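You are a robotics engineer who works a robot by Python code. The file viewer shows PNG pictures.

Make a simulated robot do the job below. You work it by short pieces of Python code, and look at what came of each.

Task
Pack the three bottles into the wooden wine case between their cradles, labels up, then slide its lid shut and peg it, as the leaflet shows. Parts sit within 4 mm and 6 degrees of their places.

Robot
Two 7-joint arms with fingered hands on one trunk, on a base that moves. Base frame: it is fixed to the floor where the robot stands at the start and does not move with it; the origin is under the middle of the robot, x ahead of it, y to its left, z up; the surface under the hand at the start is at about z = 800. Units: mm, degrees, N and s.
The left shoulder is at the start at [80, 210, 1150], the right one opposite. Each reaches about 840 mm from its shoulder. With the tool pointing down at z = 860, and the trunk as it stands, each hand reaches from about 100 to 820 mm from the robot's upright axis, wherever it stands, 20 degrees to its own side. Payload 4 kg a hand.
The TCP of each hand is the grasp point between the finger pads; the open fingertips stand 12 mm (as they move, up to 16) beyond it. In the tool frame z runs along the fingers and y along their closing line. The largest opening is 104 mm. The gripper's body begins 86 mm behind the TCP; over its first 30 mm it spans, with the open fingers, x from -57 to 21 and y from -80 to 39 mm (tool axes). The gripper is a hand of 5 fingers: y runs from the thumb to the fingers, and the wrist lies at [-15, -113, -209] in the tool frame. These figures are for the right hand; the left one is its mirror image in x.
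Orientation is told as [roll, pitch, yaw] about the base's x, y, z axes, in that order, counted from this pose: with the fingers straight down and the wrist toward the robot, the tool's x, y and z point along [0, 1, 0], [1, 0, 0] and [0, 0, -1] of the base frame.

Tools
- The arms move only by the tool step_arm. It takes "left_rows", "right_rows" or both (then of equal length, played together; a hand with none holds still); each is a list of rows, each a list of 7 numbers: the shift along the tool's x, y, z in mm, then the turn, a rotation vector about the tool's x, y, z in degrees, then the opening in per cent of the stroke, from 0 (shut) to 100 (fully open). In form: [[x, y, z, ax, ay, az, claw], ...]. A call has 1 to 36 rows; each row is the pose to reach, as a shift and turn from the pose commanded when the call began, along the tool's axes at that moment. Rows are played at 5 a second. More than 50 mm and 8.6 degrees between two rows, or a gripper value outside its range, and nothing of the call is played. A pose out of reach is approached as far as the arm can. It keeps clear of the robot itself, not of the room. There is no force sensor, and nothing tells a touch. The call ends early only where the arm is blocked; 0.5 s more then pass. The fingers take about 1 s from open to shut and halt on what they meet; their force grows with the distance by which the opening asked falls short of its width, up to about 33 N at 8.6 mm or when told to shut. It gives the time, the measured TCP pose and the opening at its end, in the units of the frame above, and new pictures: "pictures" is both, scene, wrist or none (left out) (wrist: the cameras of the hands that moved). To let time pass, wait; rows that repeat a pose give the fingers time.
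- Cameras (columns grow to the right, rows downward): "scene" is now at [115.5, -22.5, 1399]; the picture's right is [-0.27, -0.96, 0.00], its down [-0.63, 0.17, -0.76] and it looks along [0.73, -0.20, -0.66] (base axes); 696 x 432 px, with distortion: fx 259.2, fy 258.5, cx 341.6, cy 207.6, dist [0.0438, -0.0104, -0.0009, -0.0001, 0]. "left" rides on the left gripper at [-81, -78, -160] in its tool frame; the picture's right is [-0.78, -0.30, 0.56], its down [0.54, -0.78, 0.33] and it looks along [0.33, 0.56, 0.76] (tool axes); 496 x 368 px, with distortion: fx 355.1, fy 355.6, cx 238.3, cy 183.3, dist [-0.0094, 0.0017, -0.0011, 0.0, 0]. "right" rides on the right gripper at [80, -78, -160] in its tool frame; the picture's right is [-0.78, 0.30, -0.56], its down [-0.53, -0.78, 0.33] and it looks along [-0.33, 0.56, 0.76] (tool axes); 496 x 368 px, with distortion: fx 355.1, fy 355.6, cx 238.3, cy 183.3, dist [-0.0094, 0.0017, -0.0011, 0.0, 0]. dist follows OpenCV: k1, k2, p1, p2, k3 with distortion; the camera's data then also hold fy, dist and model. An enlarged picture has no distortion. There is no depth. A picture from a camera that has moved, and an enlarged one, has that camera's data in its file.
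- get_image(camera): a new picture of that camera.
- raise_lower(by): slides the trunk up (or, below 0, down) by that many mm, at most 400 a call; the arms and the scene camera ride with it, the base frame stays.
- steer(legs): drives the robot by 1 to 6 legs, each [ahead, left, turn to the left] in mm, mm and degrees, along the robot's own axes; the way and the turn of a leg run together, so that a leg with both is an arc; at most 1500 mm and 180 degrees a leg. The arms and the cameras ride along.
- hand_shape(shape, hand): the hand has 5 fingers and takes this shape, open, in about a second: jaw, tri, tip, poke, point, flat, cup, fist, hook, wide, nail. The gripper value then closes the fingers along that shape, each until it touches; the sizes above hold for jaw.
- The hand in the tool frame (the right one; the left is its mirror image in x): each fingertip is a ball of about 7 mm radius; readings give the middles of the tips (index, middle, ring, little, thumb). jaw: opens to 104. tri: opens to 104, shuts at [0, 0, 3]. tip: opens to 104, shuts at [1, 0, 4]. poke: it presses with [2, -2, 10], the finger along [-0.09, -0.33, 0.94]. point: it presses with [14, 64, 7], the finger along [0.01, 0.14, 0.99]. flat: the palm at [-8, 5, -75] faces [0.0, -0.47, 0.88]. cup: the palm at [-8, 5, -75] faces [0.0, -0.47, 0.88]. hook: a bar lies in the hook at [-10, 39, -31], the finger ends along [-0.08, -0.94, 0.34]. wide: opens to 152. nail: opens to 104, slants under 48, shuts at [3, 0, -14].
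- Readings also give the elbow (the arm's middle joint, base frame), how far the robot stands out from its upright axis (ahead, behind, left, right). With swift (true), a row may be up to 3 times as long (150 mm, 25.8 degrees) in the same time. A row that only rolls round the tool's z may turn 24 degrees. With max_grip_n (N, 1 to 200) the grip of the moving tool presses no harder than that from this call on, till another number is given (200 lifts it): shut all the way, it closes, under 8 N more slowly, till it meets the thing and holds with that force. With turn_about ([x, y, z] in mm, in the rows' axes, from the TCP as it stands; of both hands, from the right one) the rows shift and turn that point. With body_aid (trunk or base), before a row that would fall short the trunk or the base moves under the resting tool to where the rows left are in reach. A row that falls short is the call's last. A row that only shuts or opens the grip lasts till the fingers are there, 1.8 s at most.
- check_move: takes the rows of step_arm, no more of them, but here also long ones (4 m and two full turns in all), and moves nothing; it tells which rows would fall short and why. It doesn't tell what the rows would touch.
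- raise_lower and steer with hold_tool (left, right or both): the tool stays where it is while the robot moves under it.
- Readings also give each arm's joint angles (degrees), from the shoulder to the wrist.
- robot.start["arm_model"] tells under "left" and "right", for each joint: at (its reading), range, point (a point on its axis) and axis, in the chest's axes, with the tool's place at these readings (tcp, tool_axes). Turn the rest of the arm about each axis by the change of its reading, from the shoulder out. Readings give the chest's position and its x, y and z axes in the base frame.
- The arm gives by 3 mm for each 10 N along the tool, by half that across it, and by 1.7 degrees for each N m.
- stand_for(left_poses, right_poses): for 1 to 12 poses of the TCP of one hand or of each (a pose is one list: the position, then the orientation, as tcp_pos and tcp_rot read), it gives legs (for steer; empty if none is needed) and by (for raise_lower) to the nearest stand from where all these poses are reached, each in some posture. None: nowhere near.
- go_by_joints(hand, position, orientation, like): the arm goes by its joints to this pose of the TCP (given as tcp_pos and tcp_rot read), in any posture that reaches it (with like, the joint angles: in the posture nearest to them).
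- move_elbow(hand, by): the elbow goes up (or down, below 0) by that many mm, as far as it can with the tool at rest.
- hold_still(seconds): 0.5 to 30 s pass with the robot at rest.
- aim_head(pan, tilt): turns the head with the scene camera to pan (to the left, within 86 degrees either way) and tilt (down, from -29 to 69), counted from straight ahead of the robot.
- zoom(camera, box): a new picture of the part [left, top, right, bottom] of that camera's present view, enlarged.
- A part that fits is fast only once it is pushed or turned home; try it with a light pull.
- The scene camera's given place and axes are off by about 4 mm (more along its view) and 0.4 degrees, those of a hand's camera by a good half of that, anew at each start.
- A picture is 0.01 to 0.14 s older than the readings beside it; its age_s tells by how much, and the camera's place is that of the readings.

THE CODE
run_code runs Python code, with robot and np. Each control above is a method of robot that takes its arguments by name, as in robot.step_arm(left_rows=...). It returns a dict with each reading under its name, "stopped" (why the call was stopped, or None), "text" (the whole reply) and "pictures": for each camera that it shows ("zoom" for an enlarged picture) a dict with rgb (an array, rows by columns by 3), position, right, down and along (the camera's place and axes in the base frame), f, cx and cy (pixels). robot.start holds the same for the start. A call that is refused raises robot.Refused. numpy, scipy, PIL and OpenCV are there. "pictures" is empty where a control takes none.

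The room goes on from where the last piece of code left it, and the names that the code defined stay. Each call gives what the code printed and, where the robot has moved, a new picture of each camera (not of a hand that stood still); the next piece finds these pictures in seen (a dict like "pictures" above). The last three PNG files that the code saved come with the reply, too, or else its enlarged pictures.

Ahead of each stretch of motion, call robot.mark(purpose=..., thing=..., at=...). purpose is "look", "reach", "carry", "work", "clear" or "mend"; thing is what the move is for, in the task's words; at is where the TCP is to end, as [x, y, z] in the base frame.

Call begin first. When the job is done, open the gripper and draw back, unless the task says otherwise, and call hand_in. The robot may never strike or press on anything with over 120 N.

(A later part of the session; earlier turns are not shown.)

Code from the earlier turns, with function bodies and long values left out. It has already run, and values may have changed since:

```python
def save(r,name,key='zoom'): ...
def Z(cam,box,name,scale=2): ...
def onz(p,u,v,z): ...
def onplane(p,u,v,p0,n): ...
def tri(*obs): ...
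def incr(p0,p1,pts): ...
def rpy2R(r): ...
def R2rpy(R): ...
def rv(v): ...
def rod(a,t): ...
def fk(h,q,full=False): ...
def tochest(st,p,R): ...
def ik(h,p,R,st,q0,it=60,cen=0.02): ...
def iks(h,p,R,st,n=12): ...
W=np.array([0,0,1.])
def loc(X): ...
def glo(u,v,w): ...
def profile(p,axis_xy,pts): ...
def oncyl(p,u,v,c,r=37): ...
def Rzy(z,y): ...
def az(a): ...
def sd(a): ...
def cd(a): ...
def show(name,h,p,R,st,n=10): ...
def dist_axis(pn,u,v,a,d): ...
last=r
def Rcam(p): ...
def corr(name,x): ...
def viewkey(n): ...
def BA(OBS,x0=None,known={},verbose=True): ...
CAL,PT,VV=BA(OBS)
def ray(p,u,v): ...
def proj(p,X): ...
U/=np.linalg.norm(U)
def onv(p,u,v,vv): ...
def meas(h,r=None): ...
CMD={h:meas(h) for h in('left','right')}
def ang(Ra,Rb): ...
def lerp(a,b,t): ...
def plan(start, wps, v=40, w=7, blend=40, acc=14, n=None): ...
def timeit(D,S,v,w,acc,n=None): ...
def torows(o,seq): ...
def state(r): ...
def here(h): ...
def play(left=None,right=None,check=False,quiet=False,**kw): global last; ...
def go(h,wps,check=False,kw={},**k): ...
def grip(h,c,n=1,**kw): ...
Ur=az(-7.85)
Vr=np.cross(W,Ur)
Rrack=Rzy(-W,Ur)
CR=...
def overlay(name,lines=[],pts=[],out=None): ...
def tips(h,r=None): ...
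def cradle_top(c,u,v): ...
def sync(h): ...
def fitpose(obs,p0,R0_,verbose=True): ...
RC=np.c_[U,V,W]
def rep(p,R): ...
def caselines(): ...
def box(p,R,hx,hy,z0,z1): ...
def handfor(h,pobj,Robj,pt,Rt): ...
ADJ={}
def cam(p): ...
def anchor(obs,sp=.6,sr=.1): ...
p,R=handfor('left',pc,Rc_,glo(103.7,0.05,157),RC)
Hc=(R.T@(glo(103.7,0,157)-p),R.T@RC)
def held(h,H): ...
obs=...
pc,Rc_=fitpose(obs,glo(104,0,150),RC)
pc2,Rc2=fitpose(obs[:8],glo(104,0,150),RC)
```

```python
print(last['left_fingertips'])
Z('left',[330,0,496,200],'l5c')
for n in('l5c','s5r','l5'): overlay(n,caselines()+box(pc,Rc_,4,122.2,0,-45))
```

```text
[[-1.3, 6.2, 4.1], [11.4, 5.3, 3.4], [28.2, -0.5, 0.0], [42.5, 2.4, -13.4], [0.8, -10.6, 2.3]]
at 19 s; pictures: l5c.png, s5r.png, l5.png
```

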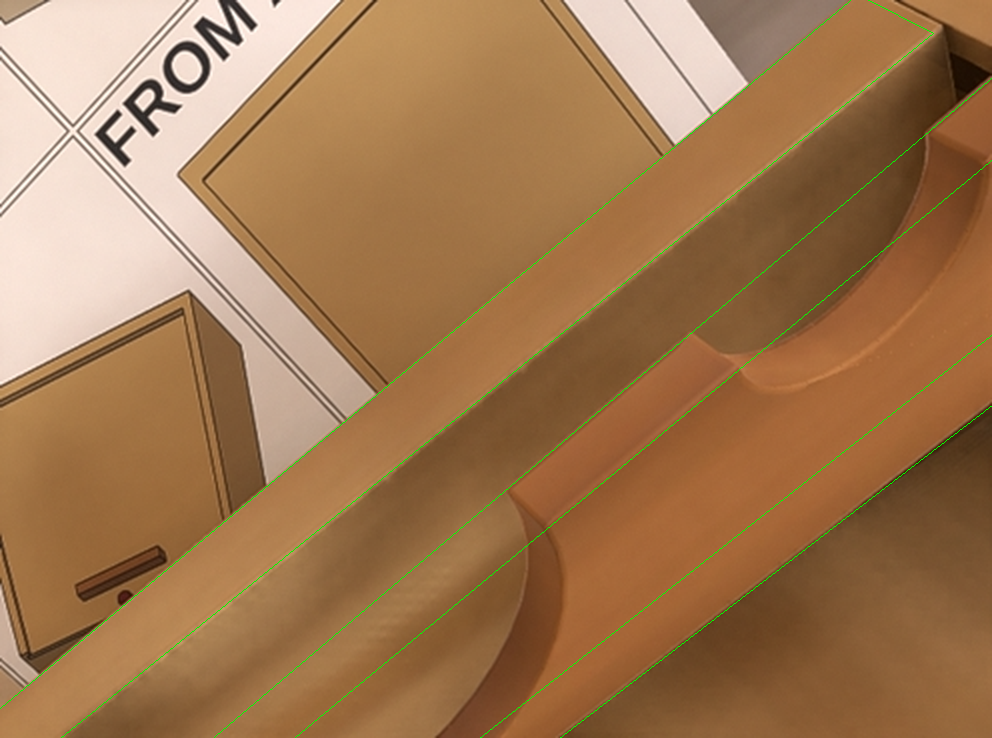

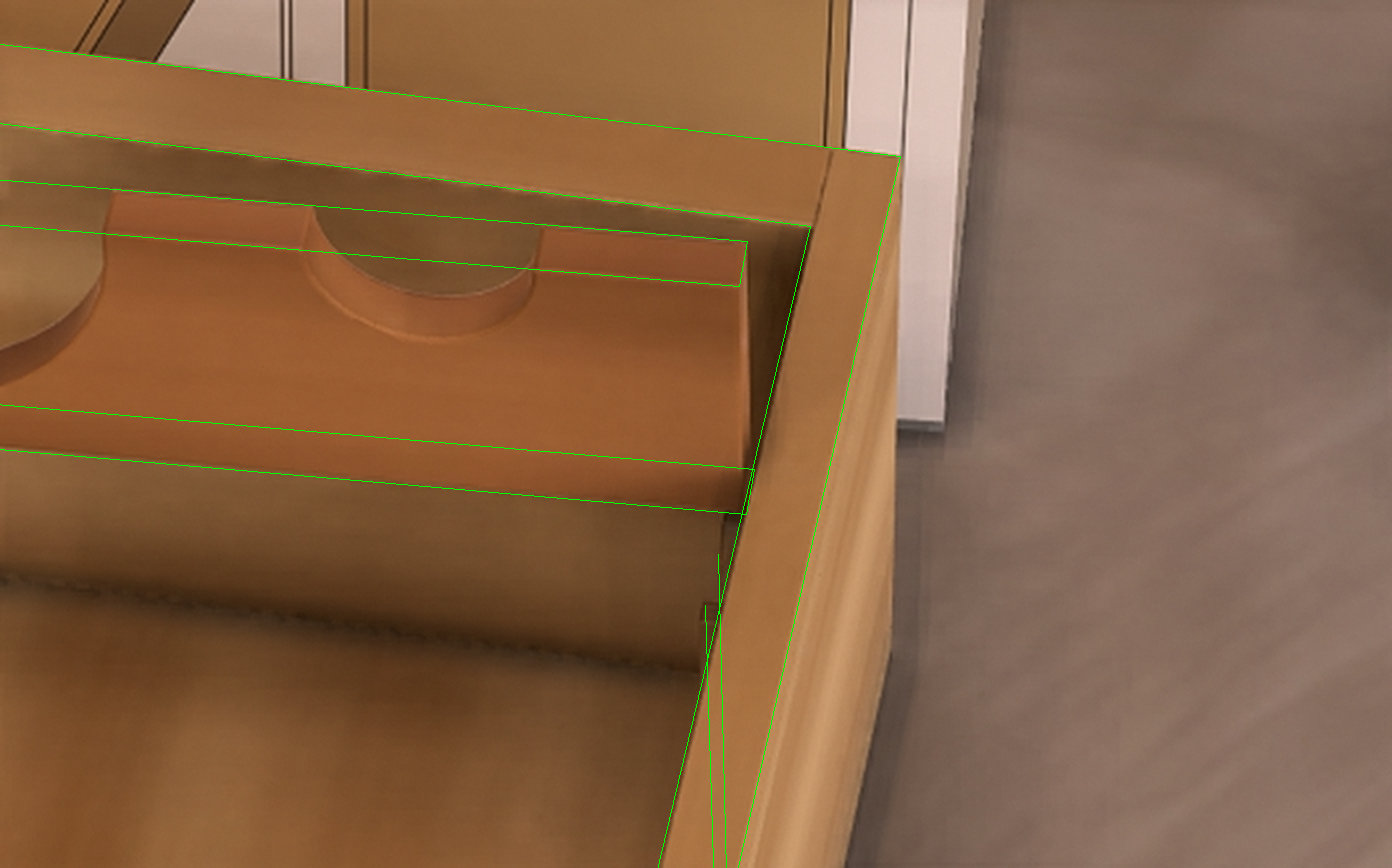

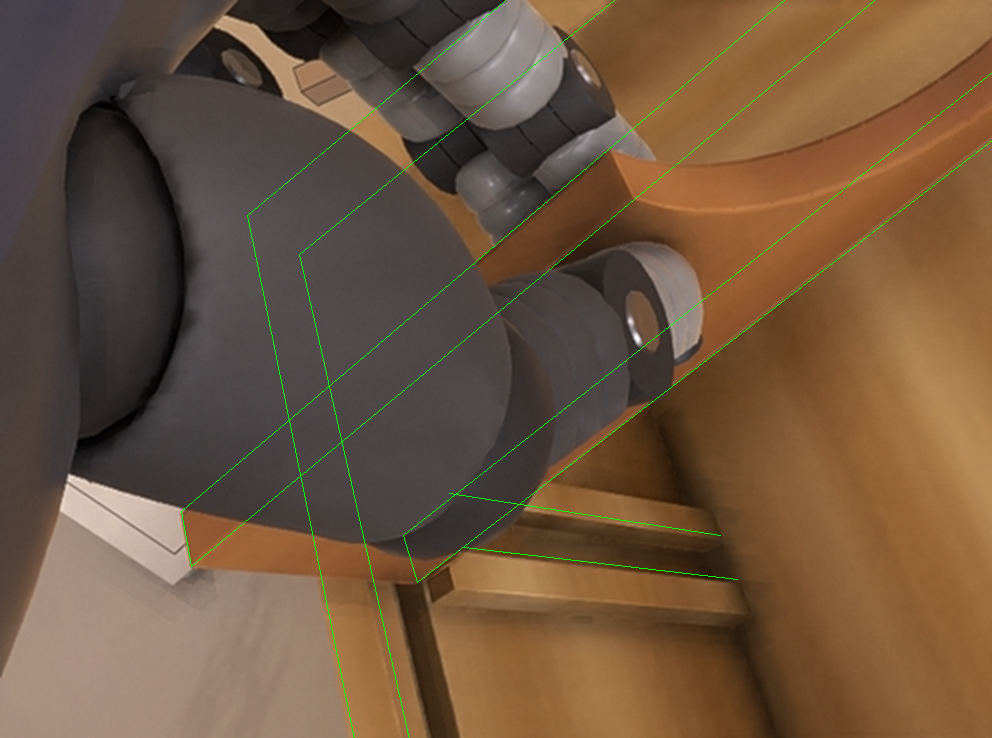

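```python
pc=0.65*pc+0.35*pc2
sync('left')
p,R=handfor('left',pc,Rc_,glo(103.7,0.2,146.5),RC)
Hc=(R.T@(glo(103.7,0.2,146.5)-p),R.T@RC)
r=go('left',[(p,R,0,5),(p-22*W,R,0,6)],v=10,w=3,blend=1);print(r['left_fingertips'])
rep(*held('left',Hc))
Z('scene',[225,120,365,215],'s5');overlay('s5',box(*held('left',Hc),4,122.2,0,-45))
```

```text
!! ["left joints allow a turn about the tool's z of: [180.0, -80.0]"]
left p [ 819.8 -155.2  916.2] loc [107.2  48.8 115.7] rpy [2.5, -4.2, -20.2] w 0.9 | err [0.2 0.5 1.7] [-0.48, 0.04, 0.12] 
   q [53.0, 37.5, -54.3, 99.5, 28.8, -77.7, 3.5] elb [473.0, 15.5, 961.4]
right p [ 581.2 -743.1 1180.2] loc [   2.8 -577.   379.7] rpy [0.0, 0.1, -12.3] w 103.7 | err [ 0.2 -0.1 -0.1] [0.0, 0.0, 0.0] 
   q [62.7, 79.3, -31.2, 102.0, 68.1, -115.4, 17.8] elb [330.0, -803.7, 1131.7]
t 20.6 stopped None chest [231.9, -299.9, 1205.1]
[[-11.9, 7.3, 4.9], [11.4, 5.3, 3.4], [28.0, -0.7, -0.8], [42.5, 2.4, -13.4], [-0.7, -10.8, 1.5]]
loc [103.8   0.8 126.6] rot(u,v,w) [-0.48, -0.06, 0.12]
at 21 s; pictures: scene, left, s5.png
```

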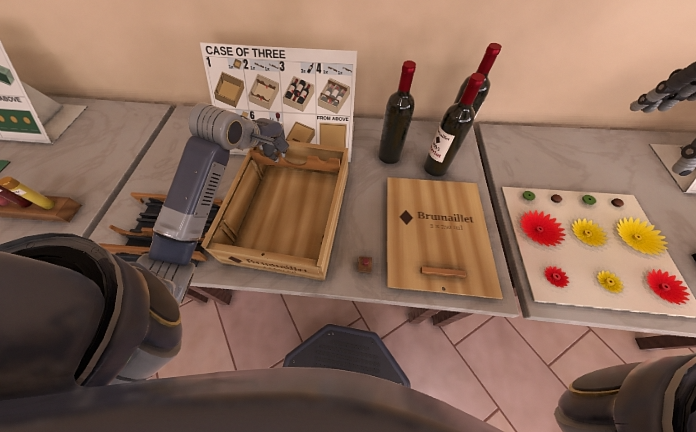

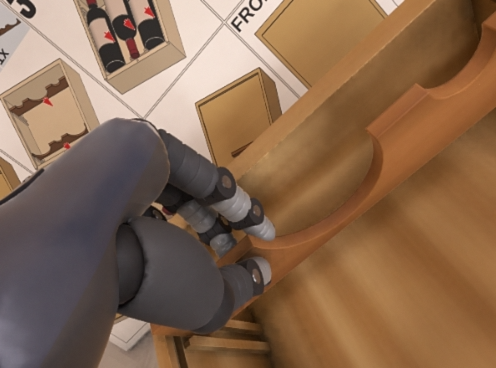

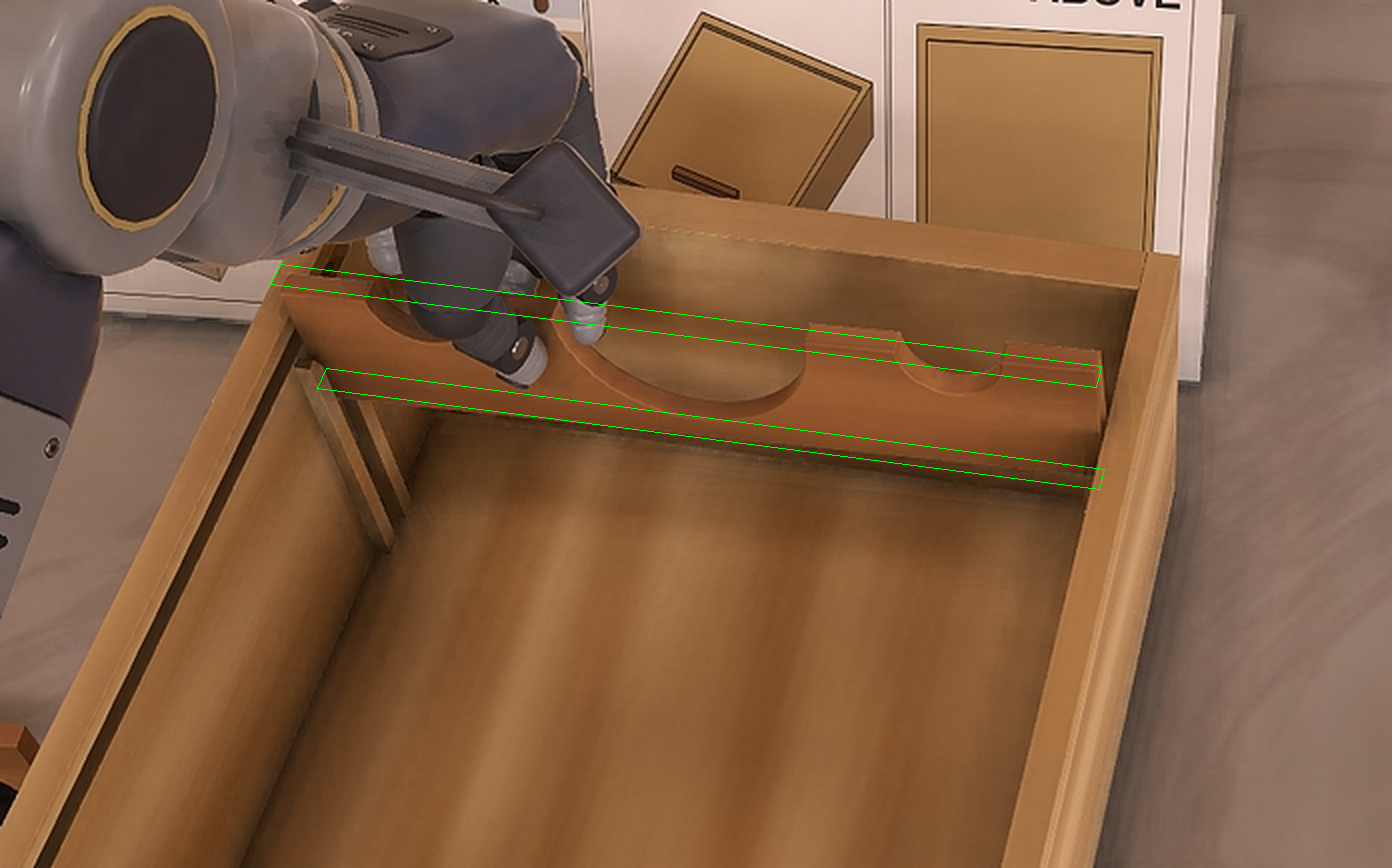

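```python
Z('scene',[315,145,360,190],'s5r');Z('left',[140,20,496,368],'l5b');Z('scene',[240,140,285,185],'s5l')
```

```text
at 21 s; pictures: s5r.png, l5b.png, s5l.png
```

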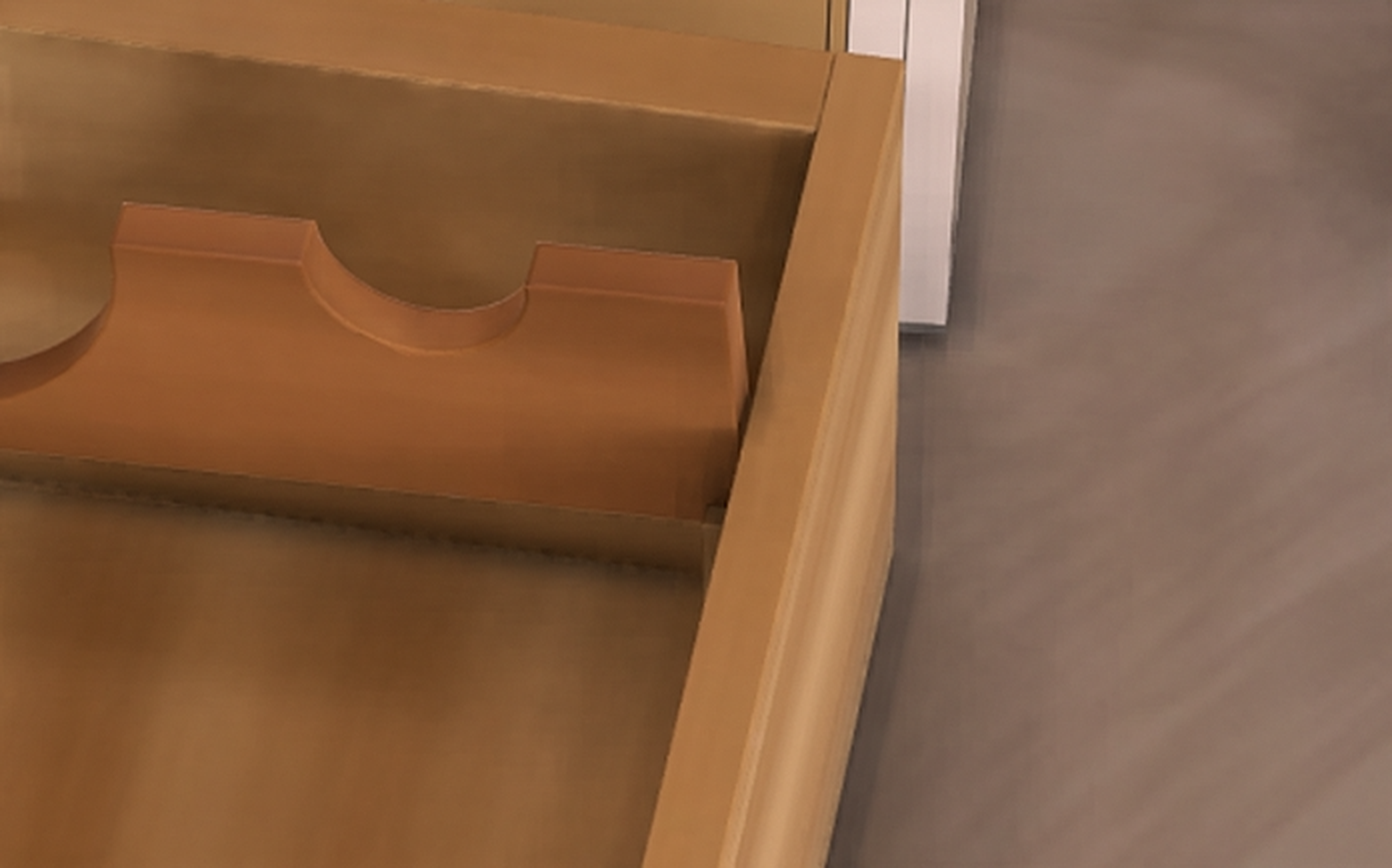

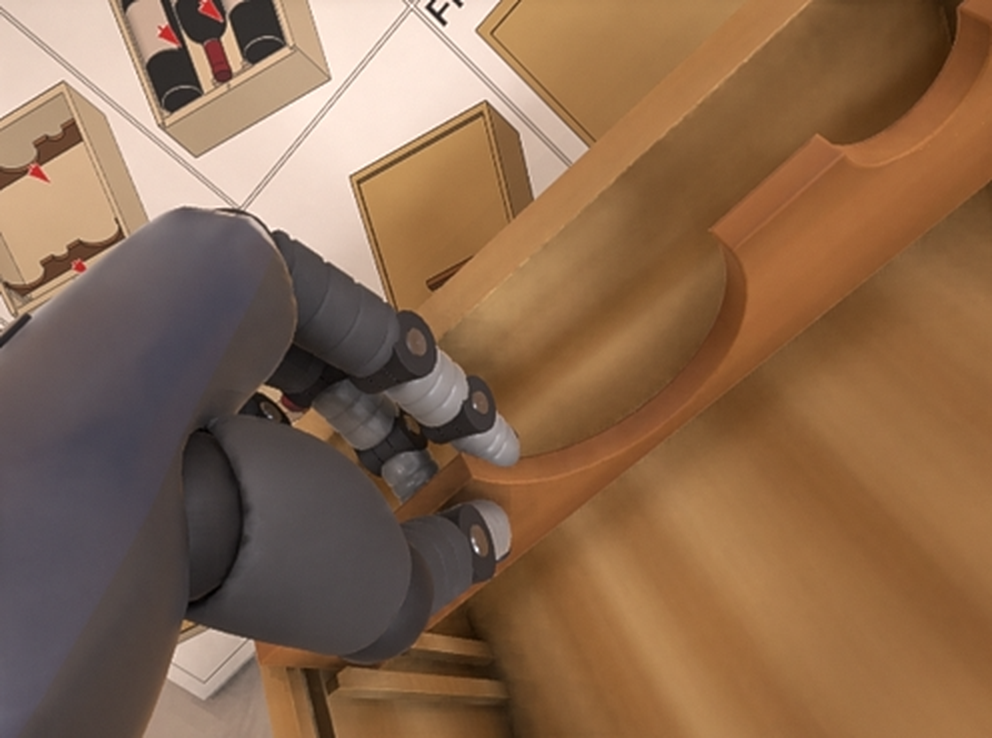

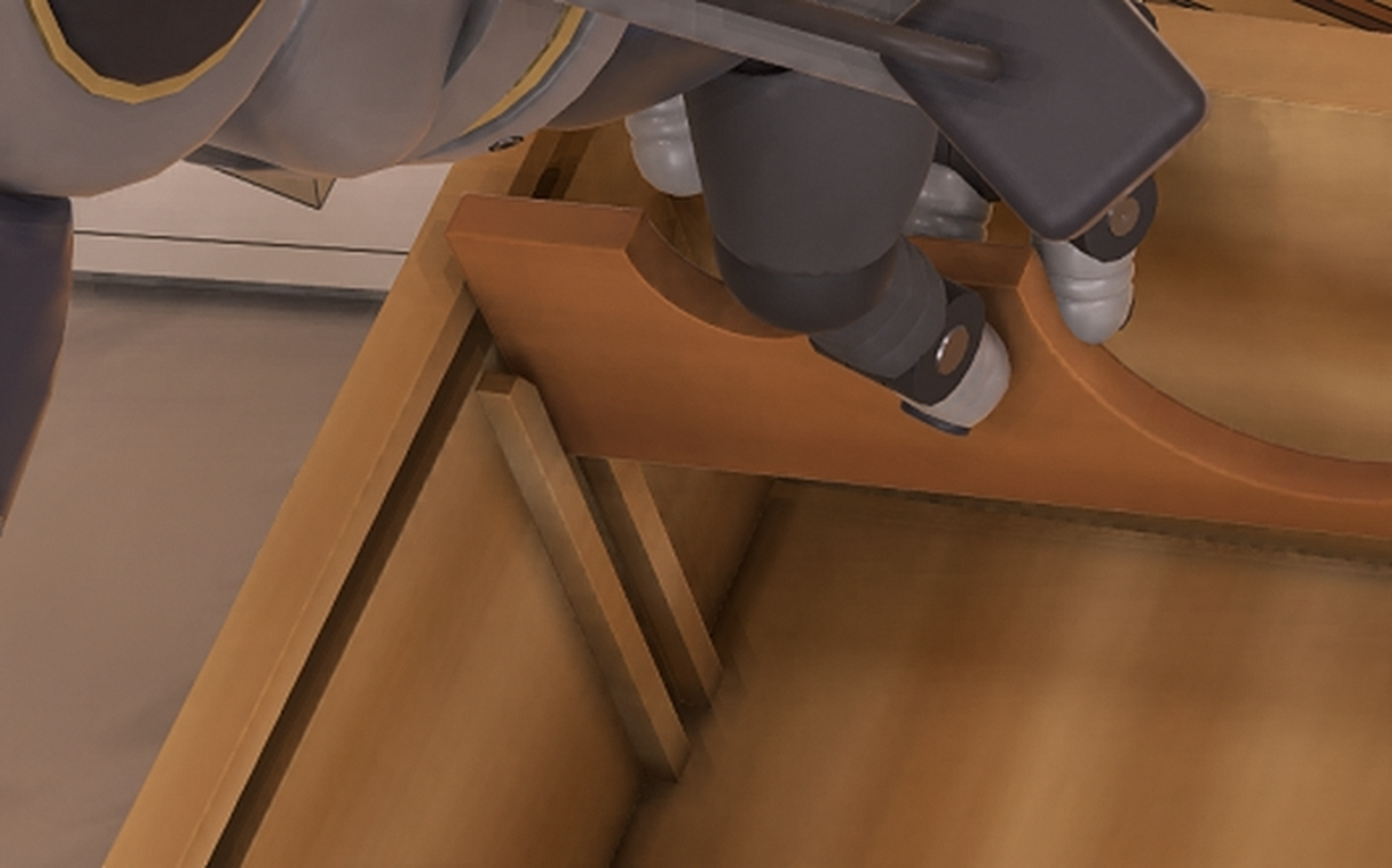

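```python
anchor([(PT['BRt'],'s5r',903,60),(PT['BRi'],'s5r',816,133),(glo(92.7,117.8,97.4),'s5l',509,396),(glo(92.7,122.8,97.4),'s5l',477,391),(glo(92.7,117.8,8),'s5l',678,781)])
obs=[((-4,122.2,0),'s5l',445,235),((4,122.2,0),'s5l',463,194),((-4,-122.2,0),'s5r',727,303),((4,-122.2,0),'s5r',738,261),((4,-37.5,0),'s5r',123,202),((-4,37.5,0),'s5l',1017,289),
((4,37.5,0),'l5b',459,453),((-4,37.5,0),'l5b',470,479),((4,-37.5,0),'l5b',709,229),((-4,-37.5,0),'l5b',733,250),((4,-64.5,0),'l5b',817,134),((-4,-64.5,0),'l5b',843,152),((-4,122.2,0),'l5b',262,666)]
pc,Rc_=fitpose(obs,glo(104,0,130),RC);rep(pc,Rc_)
for u,v,n in[(727,303,'s5r'),(445,235,'s5l'),(700,521,'s5r'),(572,456,'s5l')]: print(loc(onplane(n,u,v,glo(99.7,0,0),U)))
```

```text
anchor [-0.25, -0.07, 0.25, -0.02, -0.04, 0.02] [ 0.2  1.2 -1.2 -0.8  0.8 -0.7 -0.7 -0.3  0.8  0.6]
res [-3, 0, 1, 0, 0, 0, 1, -2, -1, 0, 1, 0, 4, -1, 4, -1, 0, 2, -2, 4, 1, 0, 3, 2, -2, -2]
loc [102.4   0.6 129.4] rot(u,v,w) [-3.63, 1.9, -0.56]
[  99.7 -120.8  134.6]
[ 99.7 122.3 121.6]
[  99.7 -116.2   89. ]
[ 99.7 117.3  76.8]
at 21 s; pictures: none, as the robot has not moved
```

```python
def about(pose,c,rotv): dR=rv(rotv);return c+dR@(pose[0]-c),dR@pose[1]
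robot.mark(purpose='mend',thing='far lower cradle',at=glo(107,49,85).tolist())
p,R=about(CMD['left'],glo(103.7,-50,110),4.2*U)
r=go('left',[(p,R,0,5),(p-35*W,R,0,8)],v=10,w=3,blend=2);print(r['left_fingertips'])
Z('scene',[225,120,365,215],'s5')
```

```text
!! ["left joints allow a turn about the tool's z of: [180.0, -90.0]"]
left p [ 818.6 -157.1  887.9] loc [106.5  46.7  87.4] rpy [7.1, -3.5, -21.1] w 2.0 | err [-0.9 -0.8  1.3] [-0.04, 0.01, -0.47] 
   q [53.7, 34.7, -58.8, 98.6, 22.6, -74.4, 2.9] elb [462.3, 10.4, 951.8]
right p [ 580.2 -743.2 1180.3] loc [   1.9 -577.3  379.8] rpy [0.1, 0.1, -12.3] w 103.7 | err [-0.8 -0.2  0. ] [0.1, -0.02, -0.0] 
   q [62.7, 79.4, -31.2, 101.9, 68.1, -115.4, 17.8] elb [330.0, -803.7, 1131.7]
t 22.6 stopped None chest [231.6, -300.4, 1204.9]
[[-2.8, 6.6, 3.9], [11.4, 5.3, 3.4], [27.1, -0.5, 0.9], [42.5, 2.4, -13.4], [0.2, -10.6, 3.2]]
at 23 s; pictures: scene, left, s5.png
```

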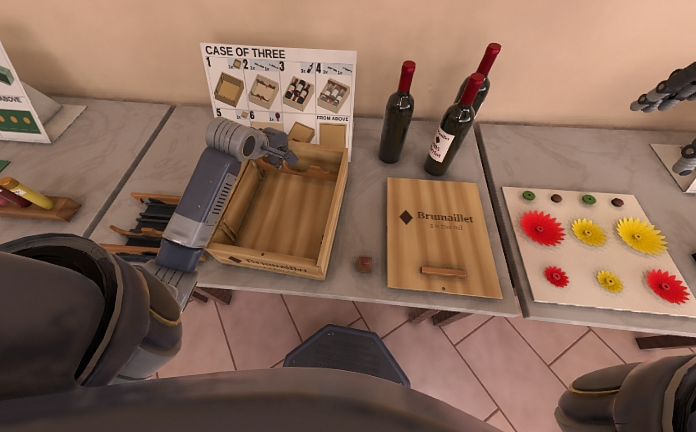

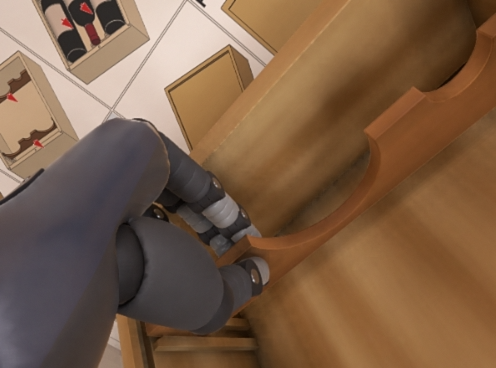

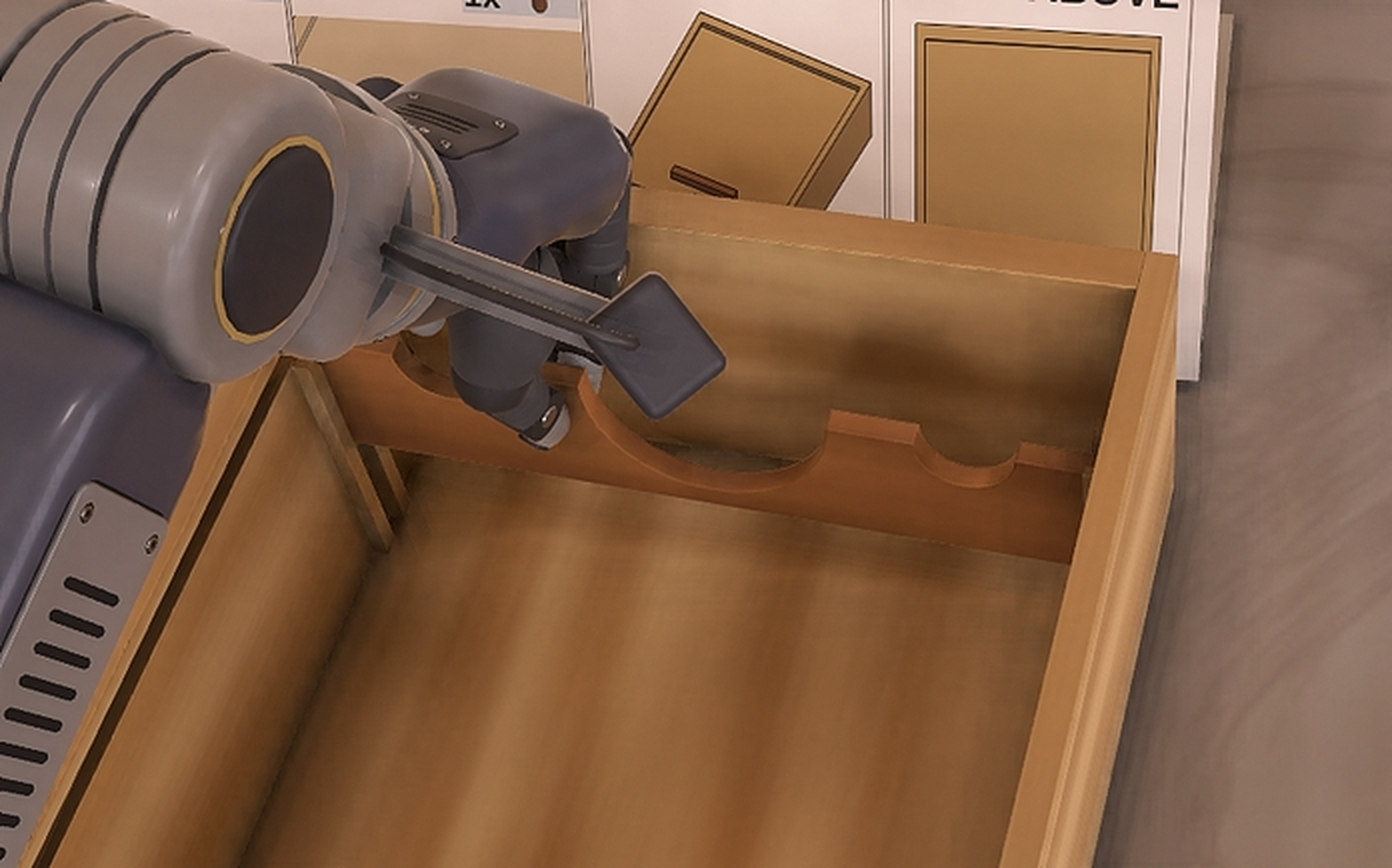

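```python
for u,v in[(1071,563),(364,444),(829,427),(578,388)]: print(loc(onplane('s5',u,v,glo(99.7,0,0),U)))
def stand(r=None):
    r=r or last;c=r['chest position'];a=r['chest axes'][0];return (c[0],c[1],np.degrees(np.arctan2(a[1],a[0])),c[2])
def armpts(h,q,st=None):
    st=st or stand();pp,RR,pts,axs=fk(h,q,True);Rc=rv([0,0,st[2]]);return pts@Rc.T+[st[0],st[1],st[3]]
RIM=np.array([glo(u,v,110) for u in np.linspace(-170,170,35) for v in(-133,-123,123,133)]+[glo(u,v,w) for v in np.linspace(-133,133,27) for u,w in((-170,97),(170,110),(155,110))])
def segd(a,b,X):
    d=b-a;t=np.clip((X-a)@d/(d@d),0,1);return np.linalg.norm(a+t[:,None]*d-X,axis=1).min()
def clear(pts): return round(min(segd(pts[3],pts[4],RIM),segd(pts[4],pts[5],RIM)))
q=last['left_joint angles'];pts=armpts('left',q);print([loc(x) for x in pts],clear(pts))
q2,e,pts=ik('left',CMD['left'][0]-45*W,CMD['left'][1],stand(),q,cen=0);print(q2,clear(pts),loc(pts[3]))
```

```text
[  99.7 -112.7   45.5]
[ 99.7 114.3  56.1]
[ 99.7 -41.2  95.2]
[99.7 35.4 97.6]
[array([-359. ,  -11.2,  474.7]), array([-358.8,  -11.2,  404.7]), array([-328.6,   30.4,  330.8]), array([-276.8,  130.3,  152.3]), array([-201.7,  100. ,  207.7]), array([-22.1,  54.1, 292.7]), array([ 24.2,  54.2, 240.1])] 98
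[ 55.6  29.5 -61.4  93.6  19.  -66.6   0.7] 90 [-294.7  114.1  138.9]
at 23 s; pictures: none, as the robot has not moved
```

```python
robot.mark(purpose='carry',thing='far lower cradle',at=glo(107,48,42).tolist())
sync('left')
p,R=about(CMD['left'],glo(103.7,0,74),-1.7*U)
p2,R2=about(CMD['left'],glo(103.7,0,74),-2.6*U)
r=go('left',[(p-8*W,R,0,8),(p-36*W,R,0,10),(p2-44.5*W,R2,0,5)],v=10,w=3,blend=4);print(r['left_fingertips'])
Z('scene',[235,140,365,220],'s5');overlay('s5',box(glo(103.7,0,53),RC,4,122.2,0,-45))
```

```text
!! ["left joints allow a turn about the tool's z of: [170.0, -110.0]"]
left p [ 819.5 -155.8  842.8] loc [107.1  48.2  42.3] rpy [4.6, -3.7, -20.5] w 1.8 | err [0.8 0.8 1.5] [0.14, 0.14, 0.44] 
   q [56.0, 29.0, -59.7, 93.9, 21.9, -66.9, -0.8] elb [438.4, -2.8, 935.2]
right p [ 580.2 -743.  1180.4] loc [   1.8 -577.1  379.9] rpy [0.1, 0.1, -12.3] w 103.7 | err [-0.8  0.   0.1] [0.1, -0.02, -0.0] 
   q [62.7, 79.4, -31.2, 101.9, 68.1, -115.4, 17.8] elb [330.0, -803.7, 1131.7]
t 24.1 stopped None chest [231.5, -300.3, 1204.9]
[[-3.4, 5.5, 3.8], [11.4, 5.3, 3.4], [27.1, -0.5, 0.9], [42.5, 2.4, -13.4], [0.2, -10.6, 3.2]]
at 24 s; pictures: scene, left, s5.png
```

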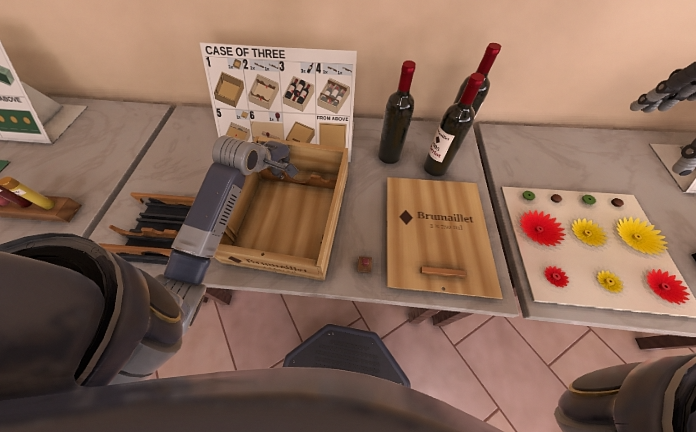

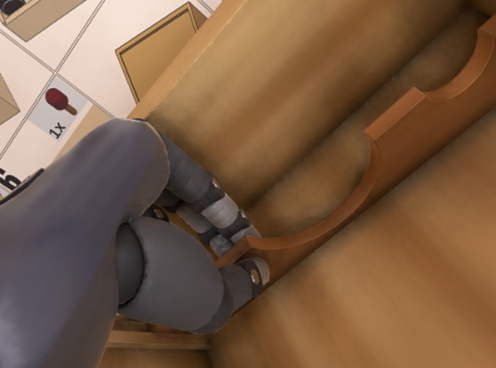

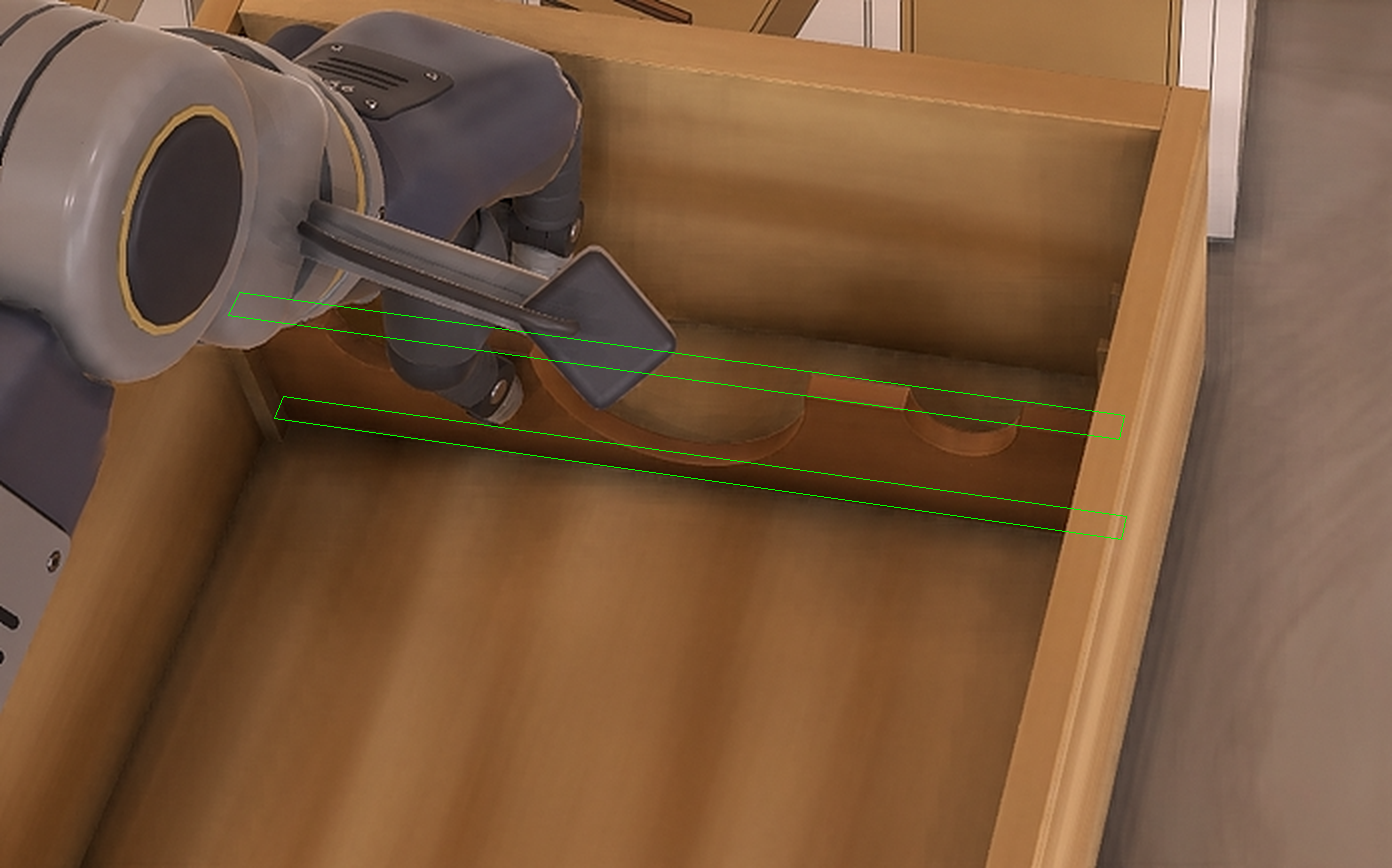

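```python
print('rack rail top',tri(('s2_rack',345,517),('s_rack',326,541)))
robot.mark(purpose='clear',thing='far lower cradle',at=glo(100,48,150).tolist())
grip('left',20,quiet=True)
sync('left');p,R=CMD['left']
gB=CR['B']+26*Vr-15*W
robot.mark(purpose='reach',thing='near lower cradle',at=gB.tolist())
wps=[(p+40*W-1*U,R,20,25),(p+125*W-15*U,R,22),(gB+135*W,Rrack,27),(gB+25*W,Rrack,27)]
go('left',wps,check=True,blend=50)
r=go('left',wps,blend=50)
Z('left',[170,120,496,368],'l3');overlay('l3',[cradle_top(CR[k],Ur,Vr) for k in 'ABD'],tips('left'))
Z('scene',[225,120,365,215],'s5');overlay('s5',caselines()+box(glo(103.7,0,53),RC,4,122.2,0,-45))
```

```text
rack rail top (array([644. , 233.6, 820.5]), [1.0377923458406033, 1.0377923458407798])
!! ["left joints allow a turn about the tool's z of: [170.0, -110.0]"]
17 rows; every row is in reach
left fingertips at the last pose, as now bent (base frame): [[663.0, 154.0, 856.0], [664.0, 170.0, 856.0], [667.0, 186.0, 860.0], [673.0, 201.0, 872.0], [629.0, 164.0, 857.0]]
!! ["left joints allow a turn about the tool's z of: [150.0, -250.0]"]
left p [646.  159.6 859.9] loc [-131.2  318.    59.4] rpy [0.0, 0.0, -8.0] w 27.3 | err [ 0.3 -1.7 -0.9] [0.0, 0.0, -0.15] 
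   q [91.5, 23.6, -26.0, 94.7, 42.2, -93.4, -50.0] elb [361.1, -8.4, 921.7]
right p [ 580.5 -742.1 1180.3] loc [   1.9 -576.2  379.8] rpy [0.0, 0.1, -12.3] w 103.7 | err [-0.5  0.9  0. ] [0.0, 0.0, 0.0] 
   q [62.6, 79.3, -31.3, 101.9, 68.0, -115.3, 17.8] elb [328.1, -802.6, 1133.9]
t 29.3 stopped None chest [231.2, -299.5, 1203.6]
at 29 s; pictures: scene, left, l3.png, s5.png
```

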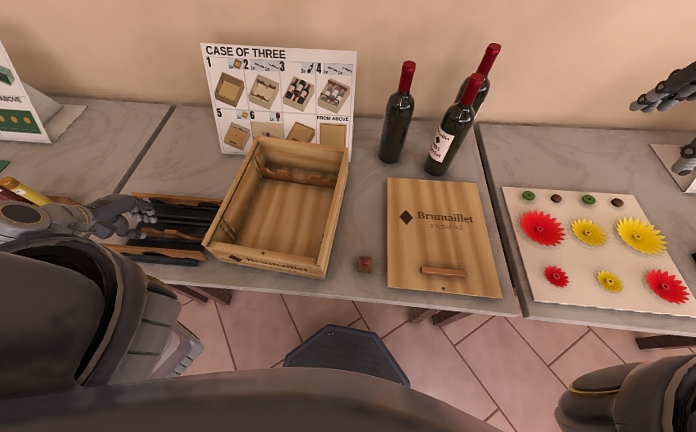

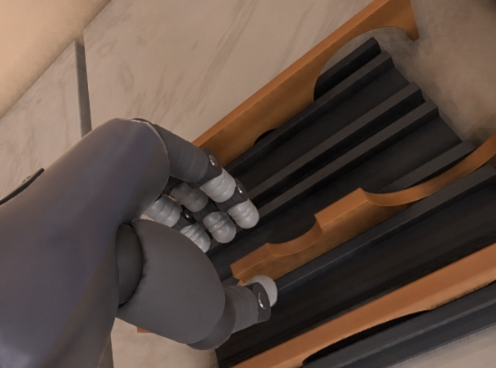

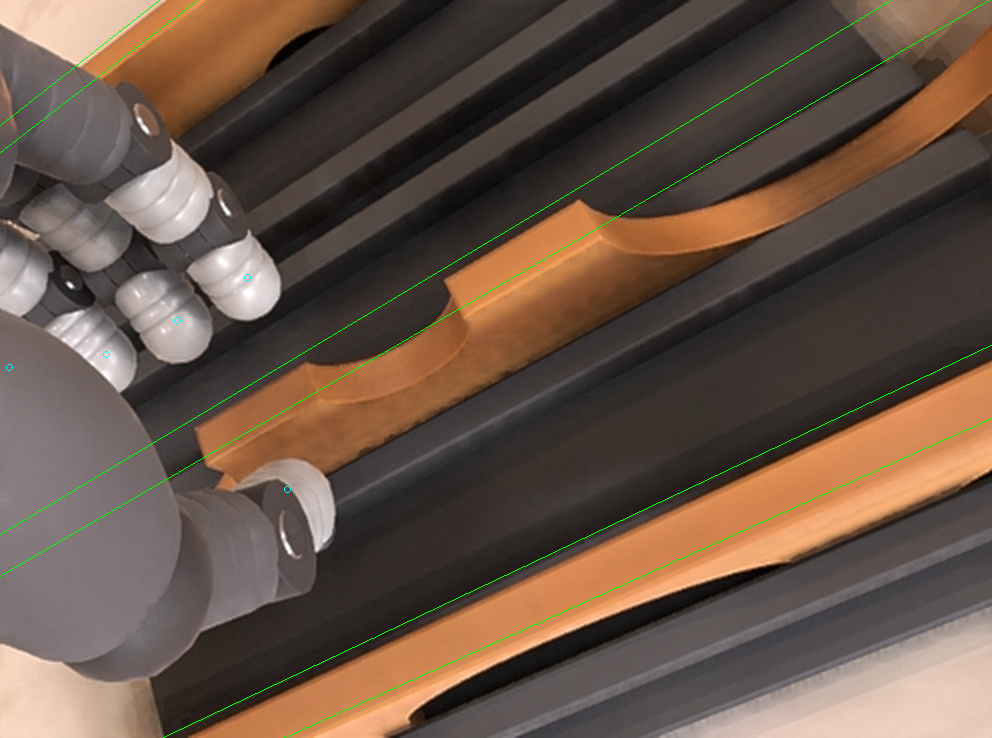

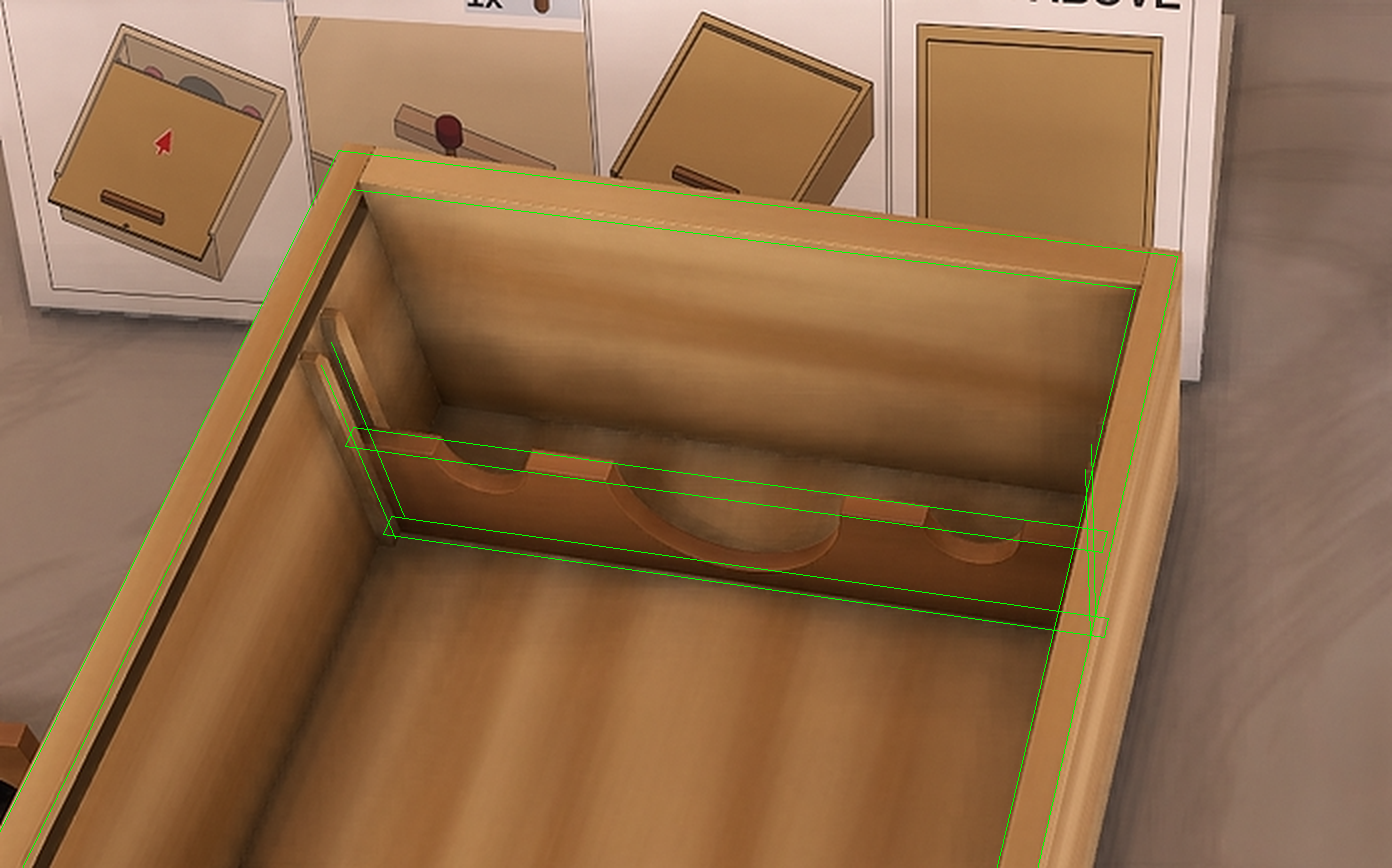

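```python
Z('scene',[195,205,345,290],'s6_front');Z('scene',[220,128,360,215],'s6_back');Z('scene',[95,180,235,275],'s6_rack')
```

```text
at 29 s; pictures: s6_front.png, s6_back.png, s6_rack.png
```

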